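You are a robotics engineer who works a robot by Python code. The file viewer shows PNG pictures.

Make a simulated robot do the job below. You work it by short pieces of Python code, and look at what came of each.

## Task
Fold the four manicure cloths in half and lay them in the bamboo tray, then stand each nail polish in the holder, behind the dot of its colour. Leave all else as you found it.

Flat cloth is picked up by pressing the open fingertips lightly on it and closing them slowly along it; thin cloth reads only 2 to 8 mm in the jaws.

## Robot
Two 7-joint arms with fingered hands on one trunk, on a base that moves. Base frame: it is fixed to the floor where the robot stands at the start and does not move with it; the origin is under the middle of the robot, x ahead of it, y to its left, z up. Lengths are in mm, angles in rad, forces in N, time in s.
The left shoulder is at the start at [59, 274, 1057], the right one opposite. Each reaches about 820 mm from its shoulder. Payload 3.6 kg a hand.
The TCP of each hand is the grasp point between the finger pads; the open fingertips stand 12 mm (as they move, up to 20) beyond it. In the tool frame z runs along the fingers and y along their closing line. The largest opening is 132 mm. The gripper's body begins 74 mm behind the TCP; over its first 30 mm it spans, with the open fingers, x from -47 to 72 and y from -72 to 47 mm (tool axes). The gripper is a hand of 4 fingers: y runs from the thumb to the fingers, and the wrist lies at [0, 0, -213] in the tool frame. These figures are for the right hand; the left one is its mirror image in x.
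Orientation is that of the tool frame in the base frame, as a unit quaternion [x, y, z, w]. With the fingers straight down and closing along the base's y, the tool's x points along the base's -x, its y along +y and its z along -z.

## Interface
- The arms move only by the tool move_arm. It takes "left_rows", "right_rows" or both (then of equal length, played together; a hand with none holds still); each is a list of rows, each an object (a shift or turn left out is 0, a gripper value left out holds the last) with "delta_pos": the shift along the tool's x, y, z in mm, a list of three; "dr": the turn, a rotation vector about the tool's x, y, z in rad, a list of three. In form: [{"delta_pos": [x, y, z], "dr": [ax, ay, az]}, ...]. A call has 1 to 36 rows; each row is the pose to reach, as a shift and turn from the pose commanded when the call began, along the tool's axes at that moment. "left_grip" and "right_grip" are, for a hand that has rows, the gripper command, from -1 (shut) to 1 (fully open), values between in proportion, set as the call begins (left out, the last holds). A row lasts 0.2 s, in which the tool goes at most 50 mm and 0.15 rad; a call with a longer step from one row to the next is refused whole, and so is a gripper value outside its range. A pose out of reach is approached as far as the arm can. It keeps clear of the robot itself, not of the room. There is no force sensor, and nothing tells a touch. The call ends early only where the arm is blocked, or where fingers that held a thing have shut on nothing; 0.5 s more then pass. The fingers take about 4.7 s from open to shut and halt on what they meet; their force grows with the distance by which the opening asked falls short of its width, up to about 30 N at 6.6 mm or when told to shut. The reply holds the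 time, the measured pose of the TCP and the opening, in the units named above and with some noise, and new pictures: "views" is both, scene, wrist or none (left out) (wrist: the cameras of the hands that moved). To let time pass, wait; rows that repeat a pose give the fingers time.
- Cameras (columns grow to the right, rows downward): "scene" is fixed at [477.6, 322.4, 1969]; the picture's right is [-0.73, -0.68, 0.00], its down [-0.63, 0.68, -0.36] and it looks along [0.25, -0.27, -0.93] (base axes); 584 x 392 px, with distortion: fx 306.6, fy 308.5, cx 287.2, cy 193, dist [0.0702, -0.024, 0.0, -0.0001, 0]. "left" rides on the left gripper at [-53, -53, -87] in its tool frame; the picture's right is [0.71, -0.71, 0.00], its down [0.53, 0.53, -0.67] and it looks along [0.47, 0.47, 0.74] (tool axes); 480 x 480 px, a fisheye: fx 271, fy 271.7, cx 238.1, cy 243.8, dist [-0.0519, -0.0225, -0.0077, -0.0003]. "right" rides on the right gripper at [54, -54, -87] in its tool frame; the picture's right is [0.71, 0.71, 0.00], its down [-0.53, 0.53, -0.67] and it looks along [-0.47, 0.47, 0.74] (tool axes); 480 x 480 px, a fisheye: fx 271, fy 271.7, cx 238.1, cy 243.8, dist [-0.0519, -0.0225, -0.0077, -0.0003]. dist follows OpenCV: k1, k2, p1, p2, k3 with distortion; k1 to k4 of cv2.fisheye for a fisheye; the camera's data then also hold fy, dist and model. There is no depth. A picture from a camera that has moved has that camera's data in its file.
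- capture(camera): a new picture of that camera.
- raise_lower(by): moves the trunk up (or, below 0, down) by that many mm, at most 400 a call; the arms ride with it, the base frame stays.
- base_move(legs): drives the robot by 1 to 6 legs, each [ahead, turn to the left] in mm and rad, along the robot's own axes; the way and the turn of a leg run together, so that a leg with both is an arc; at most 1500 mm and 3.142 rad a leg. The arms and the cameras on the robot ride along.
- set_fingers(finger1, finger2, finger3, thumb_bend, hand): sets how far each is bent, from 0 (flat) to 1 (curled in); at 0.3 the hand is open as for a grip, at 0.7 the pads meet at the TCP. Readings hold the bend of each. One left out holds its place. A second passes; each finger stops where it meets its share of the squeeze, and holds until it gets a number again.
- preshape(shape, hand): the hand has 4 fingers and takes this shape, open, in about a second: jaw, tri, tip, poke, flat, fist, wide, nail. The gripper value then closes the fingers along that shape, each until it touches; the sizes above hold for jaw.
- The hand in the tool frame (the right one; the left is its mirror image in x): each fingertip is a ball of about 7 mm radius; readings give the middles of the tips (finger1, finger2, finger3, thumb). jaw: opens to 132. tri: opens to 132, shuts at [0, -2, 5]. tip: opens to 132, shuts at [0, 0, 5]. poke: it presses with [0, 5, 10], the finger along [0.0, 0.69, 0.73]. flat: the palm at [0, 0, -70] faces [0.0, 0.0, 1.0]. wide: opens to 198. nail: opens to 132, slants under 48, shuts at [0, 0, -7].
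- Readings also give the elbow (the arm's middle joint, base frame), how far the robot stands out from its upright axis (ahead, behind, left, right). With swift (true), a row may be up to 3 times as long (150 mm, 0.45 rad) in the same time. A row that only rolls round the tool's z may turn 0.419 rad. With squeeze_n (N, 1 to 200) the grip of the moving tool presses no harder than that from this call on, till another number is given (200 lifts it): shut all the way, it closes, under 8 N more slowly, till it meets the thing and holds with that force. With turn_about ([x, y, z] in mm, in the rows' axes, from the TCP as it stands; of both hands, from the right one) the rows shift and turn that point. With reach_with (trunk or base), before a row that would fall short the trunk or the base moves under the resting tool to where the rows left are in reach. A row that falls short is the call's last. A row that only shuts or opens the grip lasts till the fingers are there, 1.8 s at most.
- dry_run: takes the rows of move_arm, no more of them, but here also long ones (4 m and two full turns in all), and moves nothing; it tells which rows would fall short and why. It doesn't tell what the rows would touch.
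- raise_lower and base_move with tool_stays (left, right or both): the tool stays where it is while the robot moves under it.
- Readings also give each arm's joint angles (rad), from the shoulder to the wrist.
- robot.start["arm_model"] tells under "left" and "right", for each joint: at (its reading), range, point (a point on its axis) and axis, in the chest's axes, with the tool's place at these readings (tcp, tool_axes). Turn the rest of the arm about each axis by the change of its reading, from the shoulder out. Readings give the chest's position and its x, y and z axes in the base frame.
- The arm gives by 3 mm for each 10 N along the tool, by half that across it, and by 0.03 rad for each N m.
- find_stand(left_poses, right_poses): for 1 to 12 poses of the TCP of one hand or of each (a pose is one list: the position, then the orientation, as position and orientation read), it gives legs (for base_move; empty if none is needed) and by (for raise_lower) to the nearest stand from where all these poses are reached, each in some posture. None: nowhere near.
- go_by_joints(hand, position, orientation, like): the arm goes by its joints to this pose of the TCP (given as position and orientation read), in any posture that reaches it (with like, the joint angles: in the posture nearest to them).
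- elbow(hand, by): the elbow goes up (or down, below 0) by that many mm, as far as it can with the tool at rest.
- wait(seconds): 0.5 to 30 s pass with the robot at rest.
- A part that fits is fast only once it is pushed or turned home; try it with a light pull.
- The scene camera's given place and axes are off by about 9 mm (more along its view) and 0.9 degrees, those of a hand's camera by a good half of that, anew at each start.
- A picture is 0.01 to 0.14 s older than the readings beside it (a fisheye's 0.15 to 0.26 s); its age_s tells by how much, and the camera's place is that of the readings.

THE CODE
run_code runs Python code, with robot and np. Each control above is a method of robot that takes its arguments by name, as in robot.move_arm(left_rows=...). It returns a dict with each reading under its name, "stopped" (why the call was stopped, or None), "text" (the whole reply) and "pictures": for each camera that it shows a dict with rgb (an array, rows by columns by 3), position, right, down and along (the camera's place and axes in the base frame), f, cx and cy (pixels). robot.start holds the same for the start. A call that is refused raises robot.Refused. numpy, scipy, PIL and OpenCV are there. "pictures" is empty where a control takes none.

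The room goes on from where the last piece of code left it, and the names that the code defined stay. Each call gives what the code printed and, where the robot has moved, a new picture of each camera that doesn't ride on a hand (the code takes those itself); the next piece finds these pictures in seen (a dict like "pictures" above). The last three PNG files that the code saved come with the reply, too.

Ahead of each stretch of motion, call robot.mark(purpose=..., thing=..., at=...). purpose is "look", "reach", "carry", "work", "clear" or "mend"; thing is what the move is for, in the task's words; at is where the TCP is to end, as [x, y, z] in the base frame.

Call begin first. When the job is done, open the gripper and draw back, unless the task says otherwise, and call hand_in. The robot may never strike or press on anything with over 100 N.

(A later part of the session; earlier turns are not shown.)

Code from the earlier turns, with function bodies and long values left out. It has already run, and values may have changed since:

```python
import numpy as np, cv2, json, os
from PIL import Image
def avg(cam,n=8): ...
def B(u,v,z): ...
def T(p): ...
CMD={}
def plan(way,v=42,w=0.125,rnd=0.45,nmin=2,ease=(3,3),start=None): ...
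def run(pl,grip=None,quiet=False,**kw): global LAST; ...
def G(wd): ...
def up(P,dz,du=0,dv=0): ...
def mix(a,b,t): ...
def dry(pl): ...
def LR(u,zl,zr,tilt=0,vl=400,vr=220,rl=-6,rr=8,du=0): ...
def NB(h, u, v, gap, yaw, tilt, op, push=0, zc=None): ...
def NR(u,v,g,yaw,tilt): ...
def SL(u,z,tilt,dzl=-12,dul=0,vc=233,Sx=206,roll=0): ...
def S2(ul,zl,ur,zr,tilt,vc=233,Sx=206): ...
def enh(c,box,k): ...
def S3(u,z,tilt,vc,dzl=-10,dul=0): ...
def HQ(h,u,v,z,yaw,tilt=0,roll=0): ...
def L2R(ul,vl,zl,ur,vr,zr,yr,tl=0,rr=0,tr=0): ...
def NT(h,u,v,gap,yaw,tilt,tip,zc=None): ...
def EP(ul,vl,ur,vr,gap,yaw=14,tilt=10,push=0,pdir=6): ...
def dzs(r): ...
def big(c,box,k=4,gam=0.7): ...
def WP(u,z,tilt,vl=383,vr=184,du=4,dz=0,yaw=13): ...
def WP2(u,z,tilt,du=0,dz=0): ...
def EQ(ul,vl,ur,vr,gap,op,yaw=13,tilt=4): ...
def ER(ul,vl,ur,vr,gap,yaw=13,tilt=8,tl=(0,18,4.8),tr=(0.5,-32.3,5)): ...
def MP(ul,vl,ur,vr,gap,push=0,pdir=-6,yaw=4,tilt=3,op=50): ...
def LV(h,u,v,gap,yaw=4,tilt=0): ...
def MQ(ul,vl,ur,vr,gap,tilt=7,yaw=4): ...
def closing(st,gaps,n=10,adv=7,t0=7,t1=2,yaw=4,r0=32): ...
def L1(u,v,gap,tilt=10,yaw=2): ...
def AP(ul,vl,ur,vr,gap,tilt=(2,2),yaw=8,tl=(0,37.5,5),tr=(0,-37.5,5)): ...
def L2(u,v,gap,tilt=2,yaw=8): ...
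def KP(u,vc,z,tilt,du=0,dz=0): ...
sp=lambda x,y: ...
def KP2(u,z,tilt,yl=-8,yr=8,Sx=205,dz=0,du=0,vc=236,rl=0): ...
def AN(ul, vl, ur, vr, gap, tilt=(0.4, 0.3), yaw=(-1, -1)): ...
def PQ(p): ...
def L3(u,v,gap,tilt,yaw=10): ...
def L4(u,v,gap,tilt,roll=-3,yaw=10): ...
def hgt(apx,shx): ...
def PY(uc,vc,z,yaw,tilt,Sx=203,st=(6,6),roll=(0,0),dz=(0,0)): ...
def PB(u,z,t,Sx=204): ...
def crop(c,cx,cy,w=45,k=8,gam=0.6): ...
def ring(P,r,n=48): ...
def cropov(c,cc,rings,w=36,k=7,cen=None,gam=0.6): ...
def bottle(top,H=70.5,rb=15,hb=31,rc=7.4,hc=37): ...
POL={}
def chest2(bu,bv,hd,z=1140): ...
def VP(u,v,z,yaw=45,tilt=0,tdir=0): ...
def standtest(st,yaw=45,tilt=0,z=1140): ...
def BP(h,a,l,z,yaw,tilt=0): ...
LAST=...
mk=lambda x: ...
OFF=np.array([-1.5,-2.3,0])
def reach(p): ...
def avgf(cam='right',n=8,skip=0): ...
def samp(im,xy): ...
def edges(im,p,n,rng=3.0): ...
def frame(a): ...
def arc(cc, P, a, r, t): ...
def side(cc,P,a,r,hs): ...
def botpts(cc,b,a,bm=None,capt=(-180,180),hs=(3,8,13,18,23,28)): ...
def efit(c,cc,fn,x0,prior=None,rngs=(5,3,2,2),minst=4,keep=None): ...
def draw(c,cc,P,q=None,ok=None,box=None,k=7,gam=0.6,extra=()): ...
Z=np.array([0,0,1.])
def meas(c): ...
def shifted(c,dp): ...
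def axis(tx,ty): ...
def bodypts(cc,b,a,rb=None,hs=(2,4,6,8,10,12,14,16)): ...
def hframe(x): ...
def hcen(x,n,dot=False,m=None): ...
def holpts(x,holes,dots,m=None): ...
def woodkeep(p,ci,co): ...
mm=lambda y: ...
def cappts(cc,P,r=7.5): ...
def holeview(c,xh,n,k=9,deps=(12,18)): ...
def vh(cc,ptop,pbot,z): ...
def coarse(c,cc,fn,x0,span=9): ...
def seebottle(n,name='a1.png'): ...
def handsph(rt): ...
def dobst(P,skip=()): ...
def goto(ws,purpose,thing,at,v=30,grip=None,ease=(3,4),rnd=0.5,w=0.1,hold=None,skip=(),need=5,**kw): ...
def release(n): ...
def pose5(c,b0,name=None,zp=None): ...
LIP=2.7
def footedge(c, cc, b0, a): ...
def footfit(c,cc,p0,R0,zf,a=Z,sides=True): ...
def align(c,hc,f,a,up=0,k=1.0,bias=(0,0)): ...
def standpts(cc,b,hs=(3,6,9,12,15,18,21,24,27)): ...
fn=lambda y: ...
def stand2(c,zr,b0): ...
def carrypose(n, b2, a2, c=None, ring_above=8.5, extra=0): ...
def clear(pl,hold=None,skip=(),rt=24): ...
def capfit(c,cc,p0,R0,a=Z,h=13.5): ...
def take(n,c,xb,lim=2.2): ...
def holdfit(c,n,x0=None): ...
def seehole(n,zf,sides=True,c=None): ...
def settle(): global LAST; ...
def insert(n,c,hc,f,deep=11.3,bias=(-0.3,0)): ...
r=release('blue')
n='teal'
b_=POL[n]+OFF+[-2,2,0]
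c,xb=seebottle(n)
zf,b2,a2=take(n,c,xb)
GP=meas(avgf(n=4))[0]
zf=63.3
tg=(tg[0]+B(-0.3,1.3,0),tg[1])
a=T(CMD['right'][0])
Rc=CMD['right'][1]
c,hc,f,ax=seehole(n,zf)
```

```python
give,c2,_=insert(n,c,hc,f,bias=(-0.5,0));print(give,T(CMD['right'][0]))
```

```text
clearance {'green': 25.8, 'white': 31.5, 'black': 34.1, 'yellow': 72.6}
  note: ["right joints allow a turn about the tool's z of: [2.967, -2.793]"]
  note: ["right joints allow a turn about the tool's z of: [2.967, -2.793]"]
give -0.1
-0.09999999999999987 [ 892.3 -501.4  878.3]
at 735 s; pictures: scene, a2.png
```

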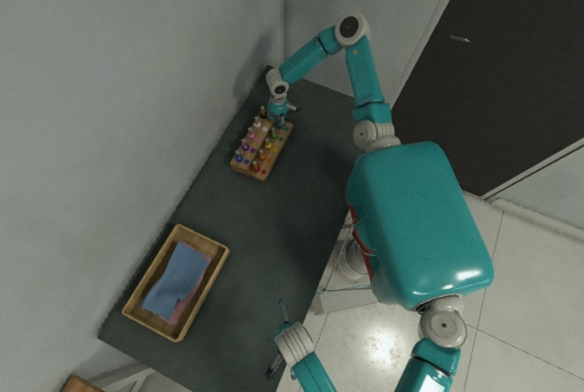

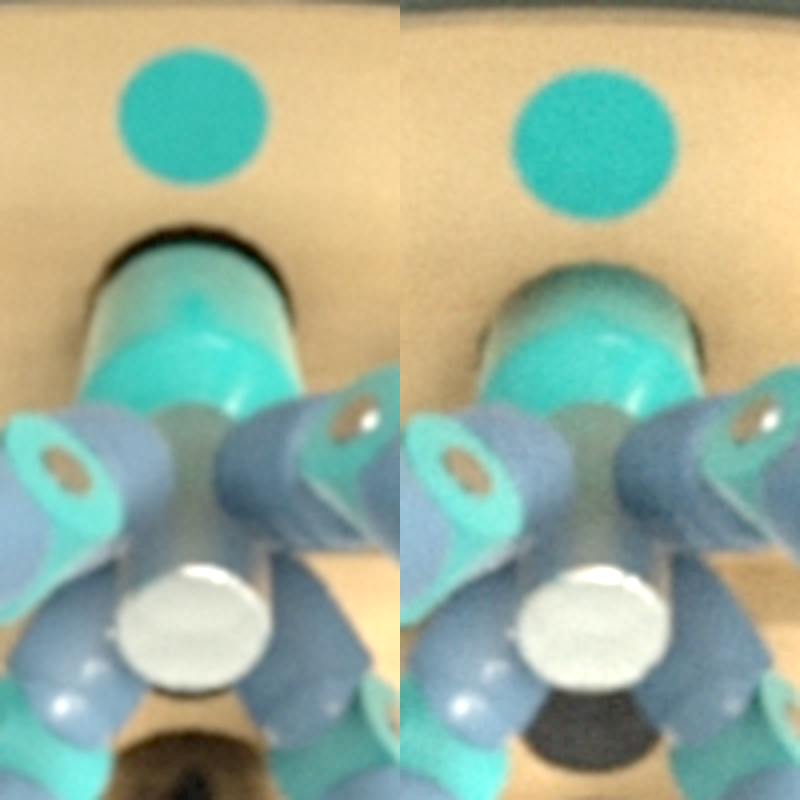

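```python
r=release('teal');print(r['right_gripper_width'],dzs(r))
a=T(CMD['right'][0]);Rc=CMD['right'][1]
ws=[(B(a[0],a[1],935),Rc), VP(800,-520,1010)]
pl=plan({'right':ws},v=30,w=0.1,rnd=0.5,ease=(3,4));print(len(pl['right']));clear(pl);print(dry(pl))
```

```text
note: ["right joints allow a turn about the tool's z of: [2.967, -2.793]"]
33.3 {'left': -0.1, 'right': -0.84}
9
clearance {'teal': 8.3, 'back': 16.8, 'white': 22.7, 'green': 23.5}
dry 9 ok
True
at 736 s; pictures: scene
```

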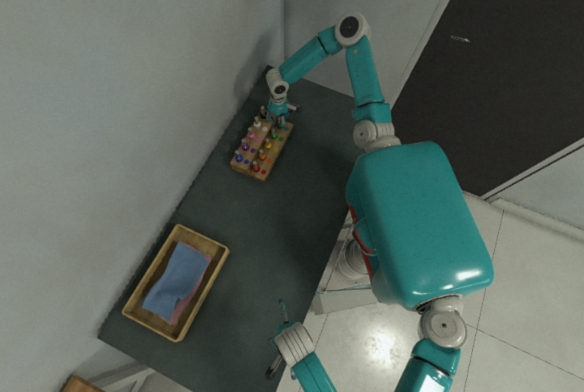

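```python
m=clear(pl,rt=45);assert m>5
robot.mark(purpose='clear',thing='teal nail polish',at=ws[-1][0].tolist())
pl2={'right':pl['right'],'left':[CMD['left']]*len(pl['right'])}
r=run(pl2,grip={'right':G(85),'left':G(70)},quiet=True);settle();print(LAST['right_gripper_width'],LAST['left_gripper_width'],dzs(LAST))
c=avgf(n=8,skip=3);Image.fromarray(big(c,(0,0,480,480),2,0.7)).save('a1.png')
s=avg('scene') if True else None
print(type(s))
```

```text
clearance {'back': 14.6, 'white': 16.5, 'green': 24.6, 'teal': 29.3}
  note: ["left joints allow a turn about the tool's z of: [4.189, -1.745]", "right joints allow a turn about the tool's z of: [3.142, -2.967]"]
84.8 69.4 {'left': 0.0, 'right': -0.8}
<class 'dict'>
at 739 s; pictures: scene, a1.png
```

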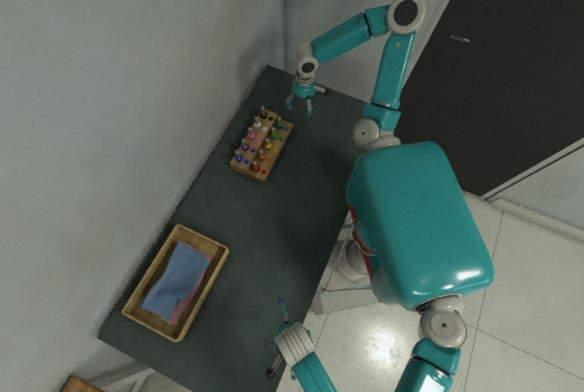

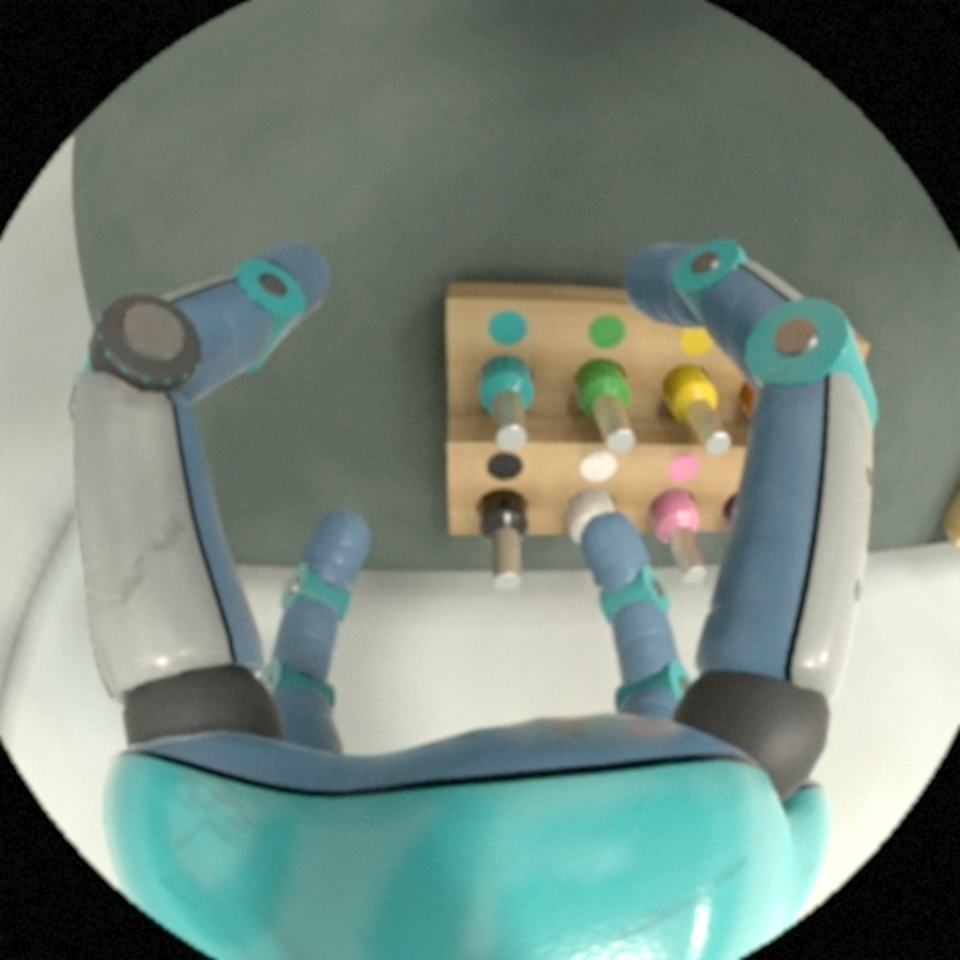

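```python
A=big(s,(215,95,315,195),7,0.7);Bq=big(s,(110,215,250,355),5,0.7)
Image.fromarray(np.hstack([A,Bq])).save('a1.png')
s0=robot.start['pictures']['scene']
Image.fromarray(np.hstack([big(s0,(60,30,400,392),2,0.7),big(s,(60,30,400,392),2,0.7)])).save('a2.png')
cl=avg('left');Image.fromarray(big(cl,(0,0,480,480),2,0.7)).save('a3.png')
```

```text
at 739 s; pictures: a1.png, a2.png, a3.png
```

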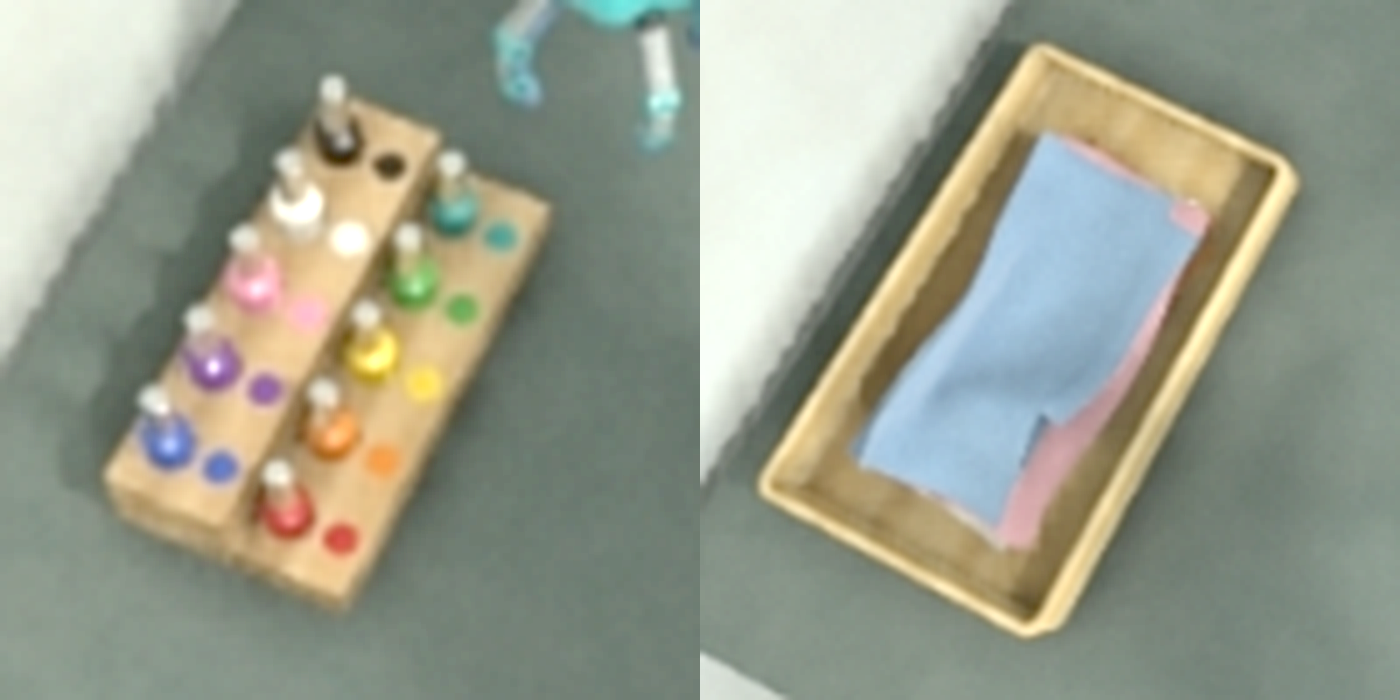

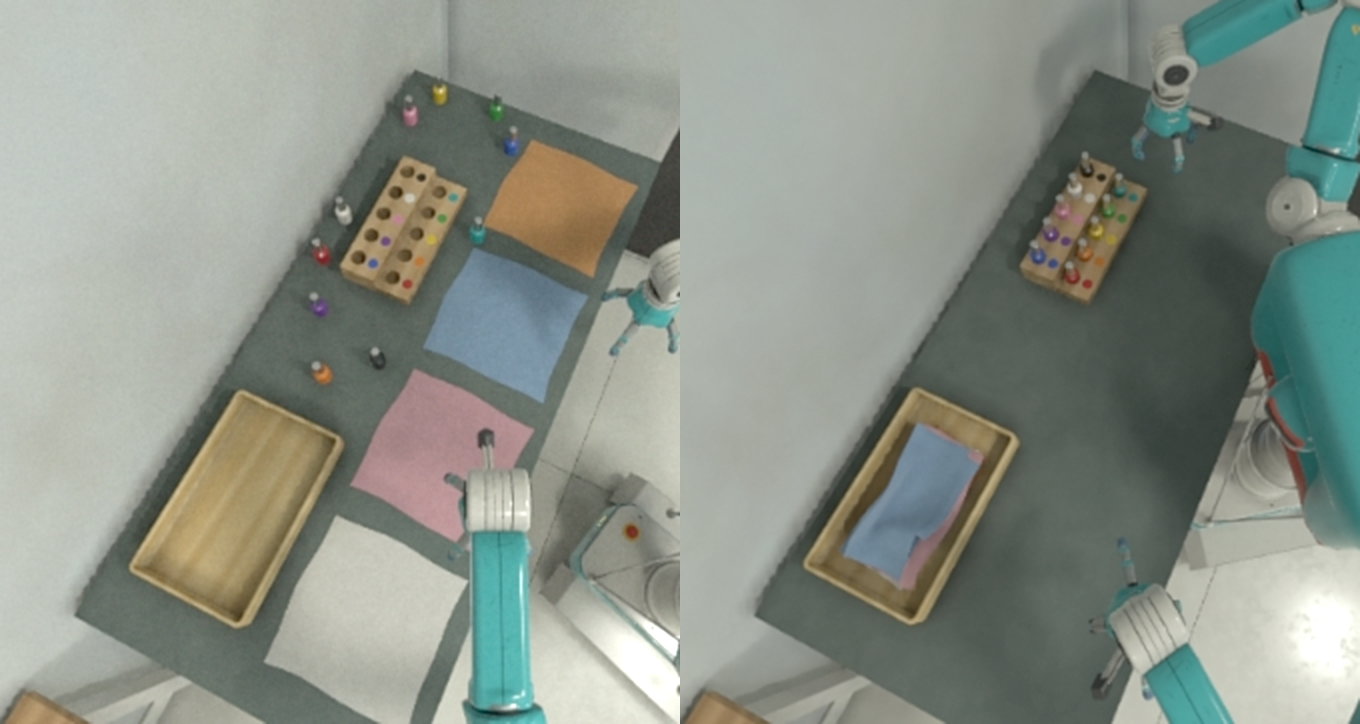

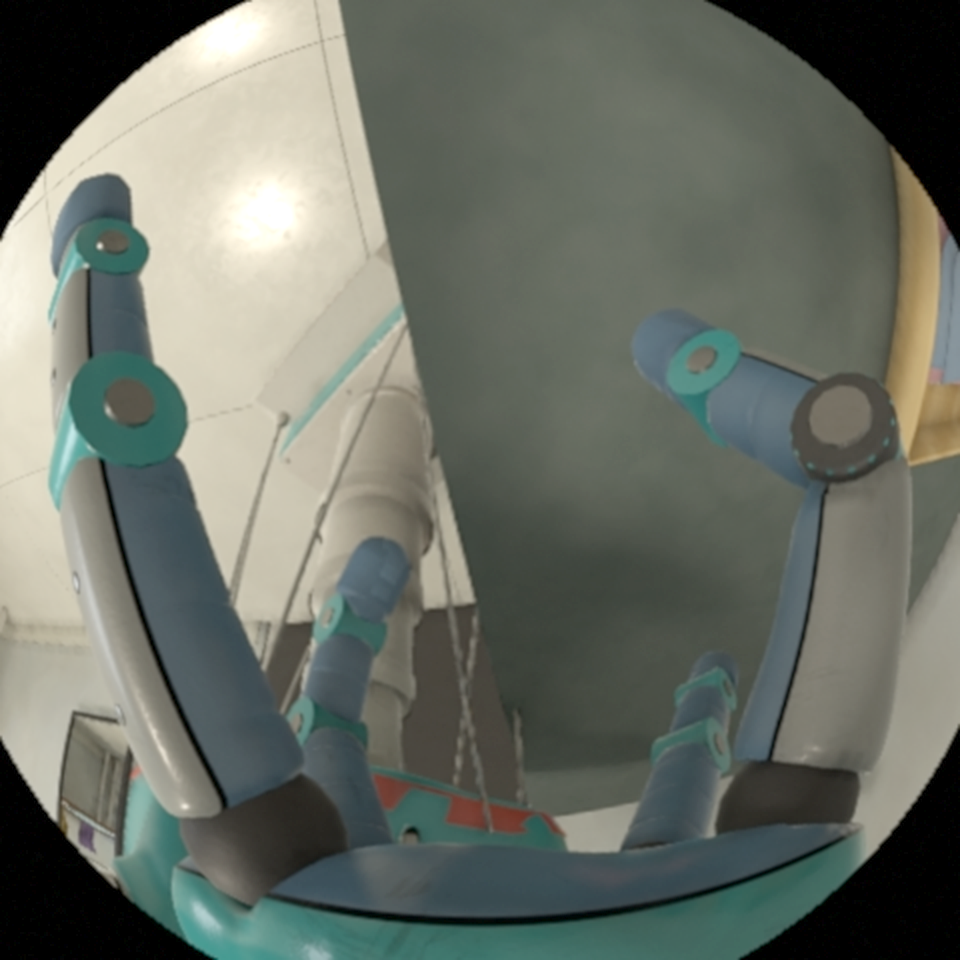

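Request:
hand_in()

```text
Handed in.
```

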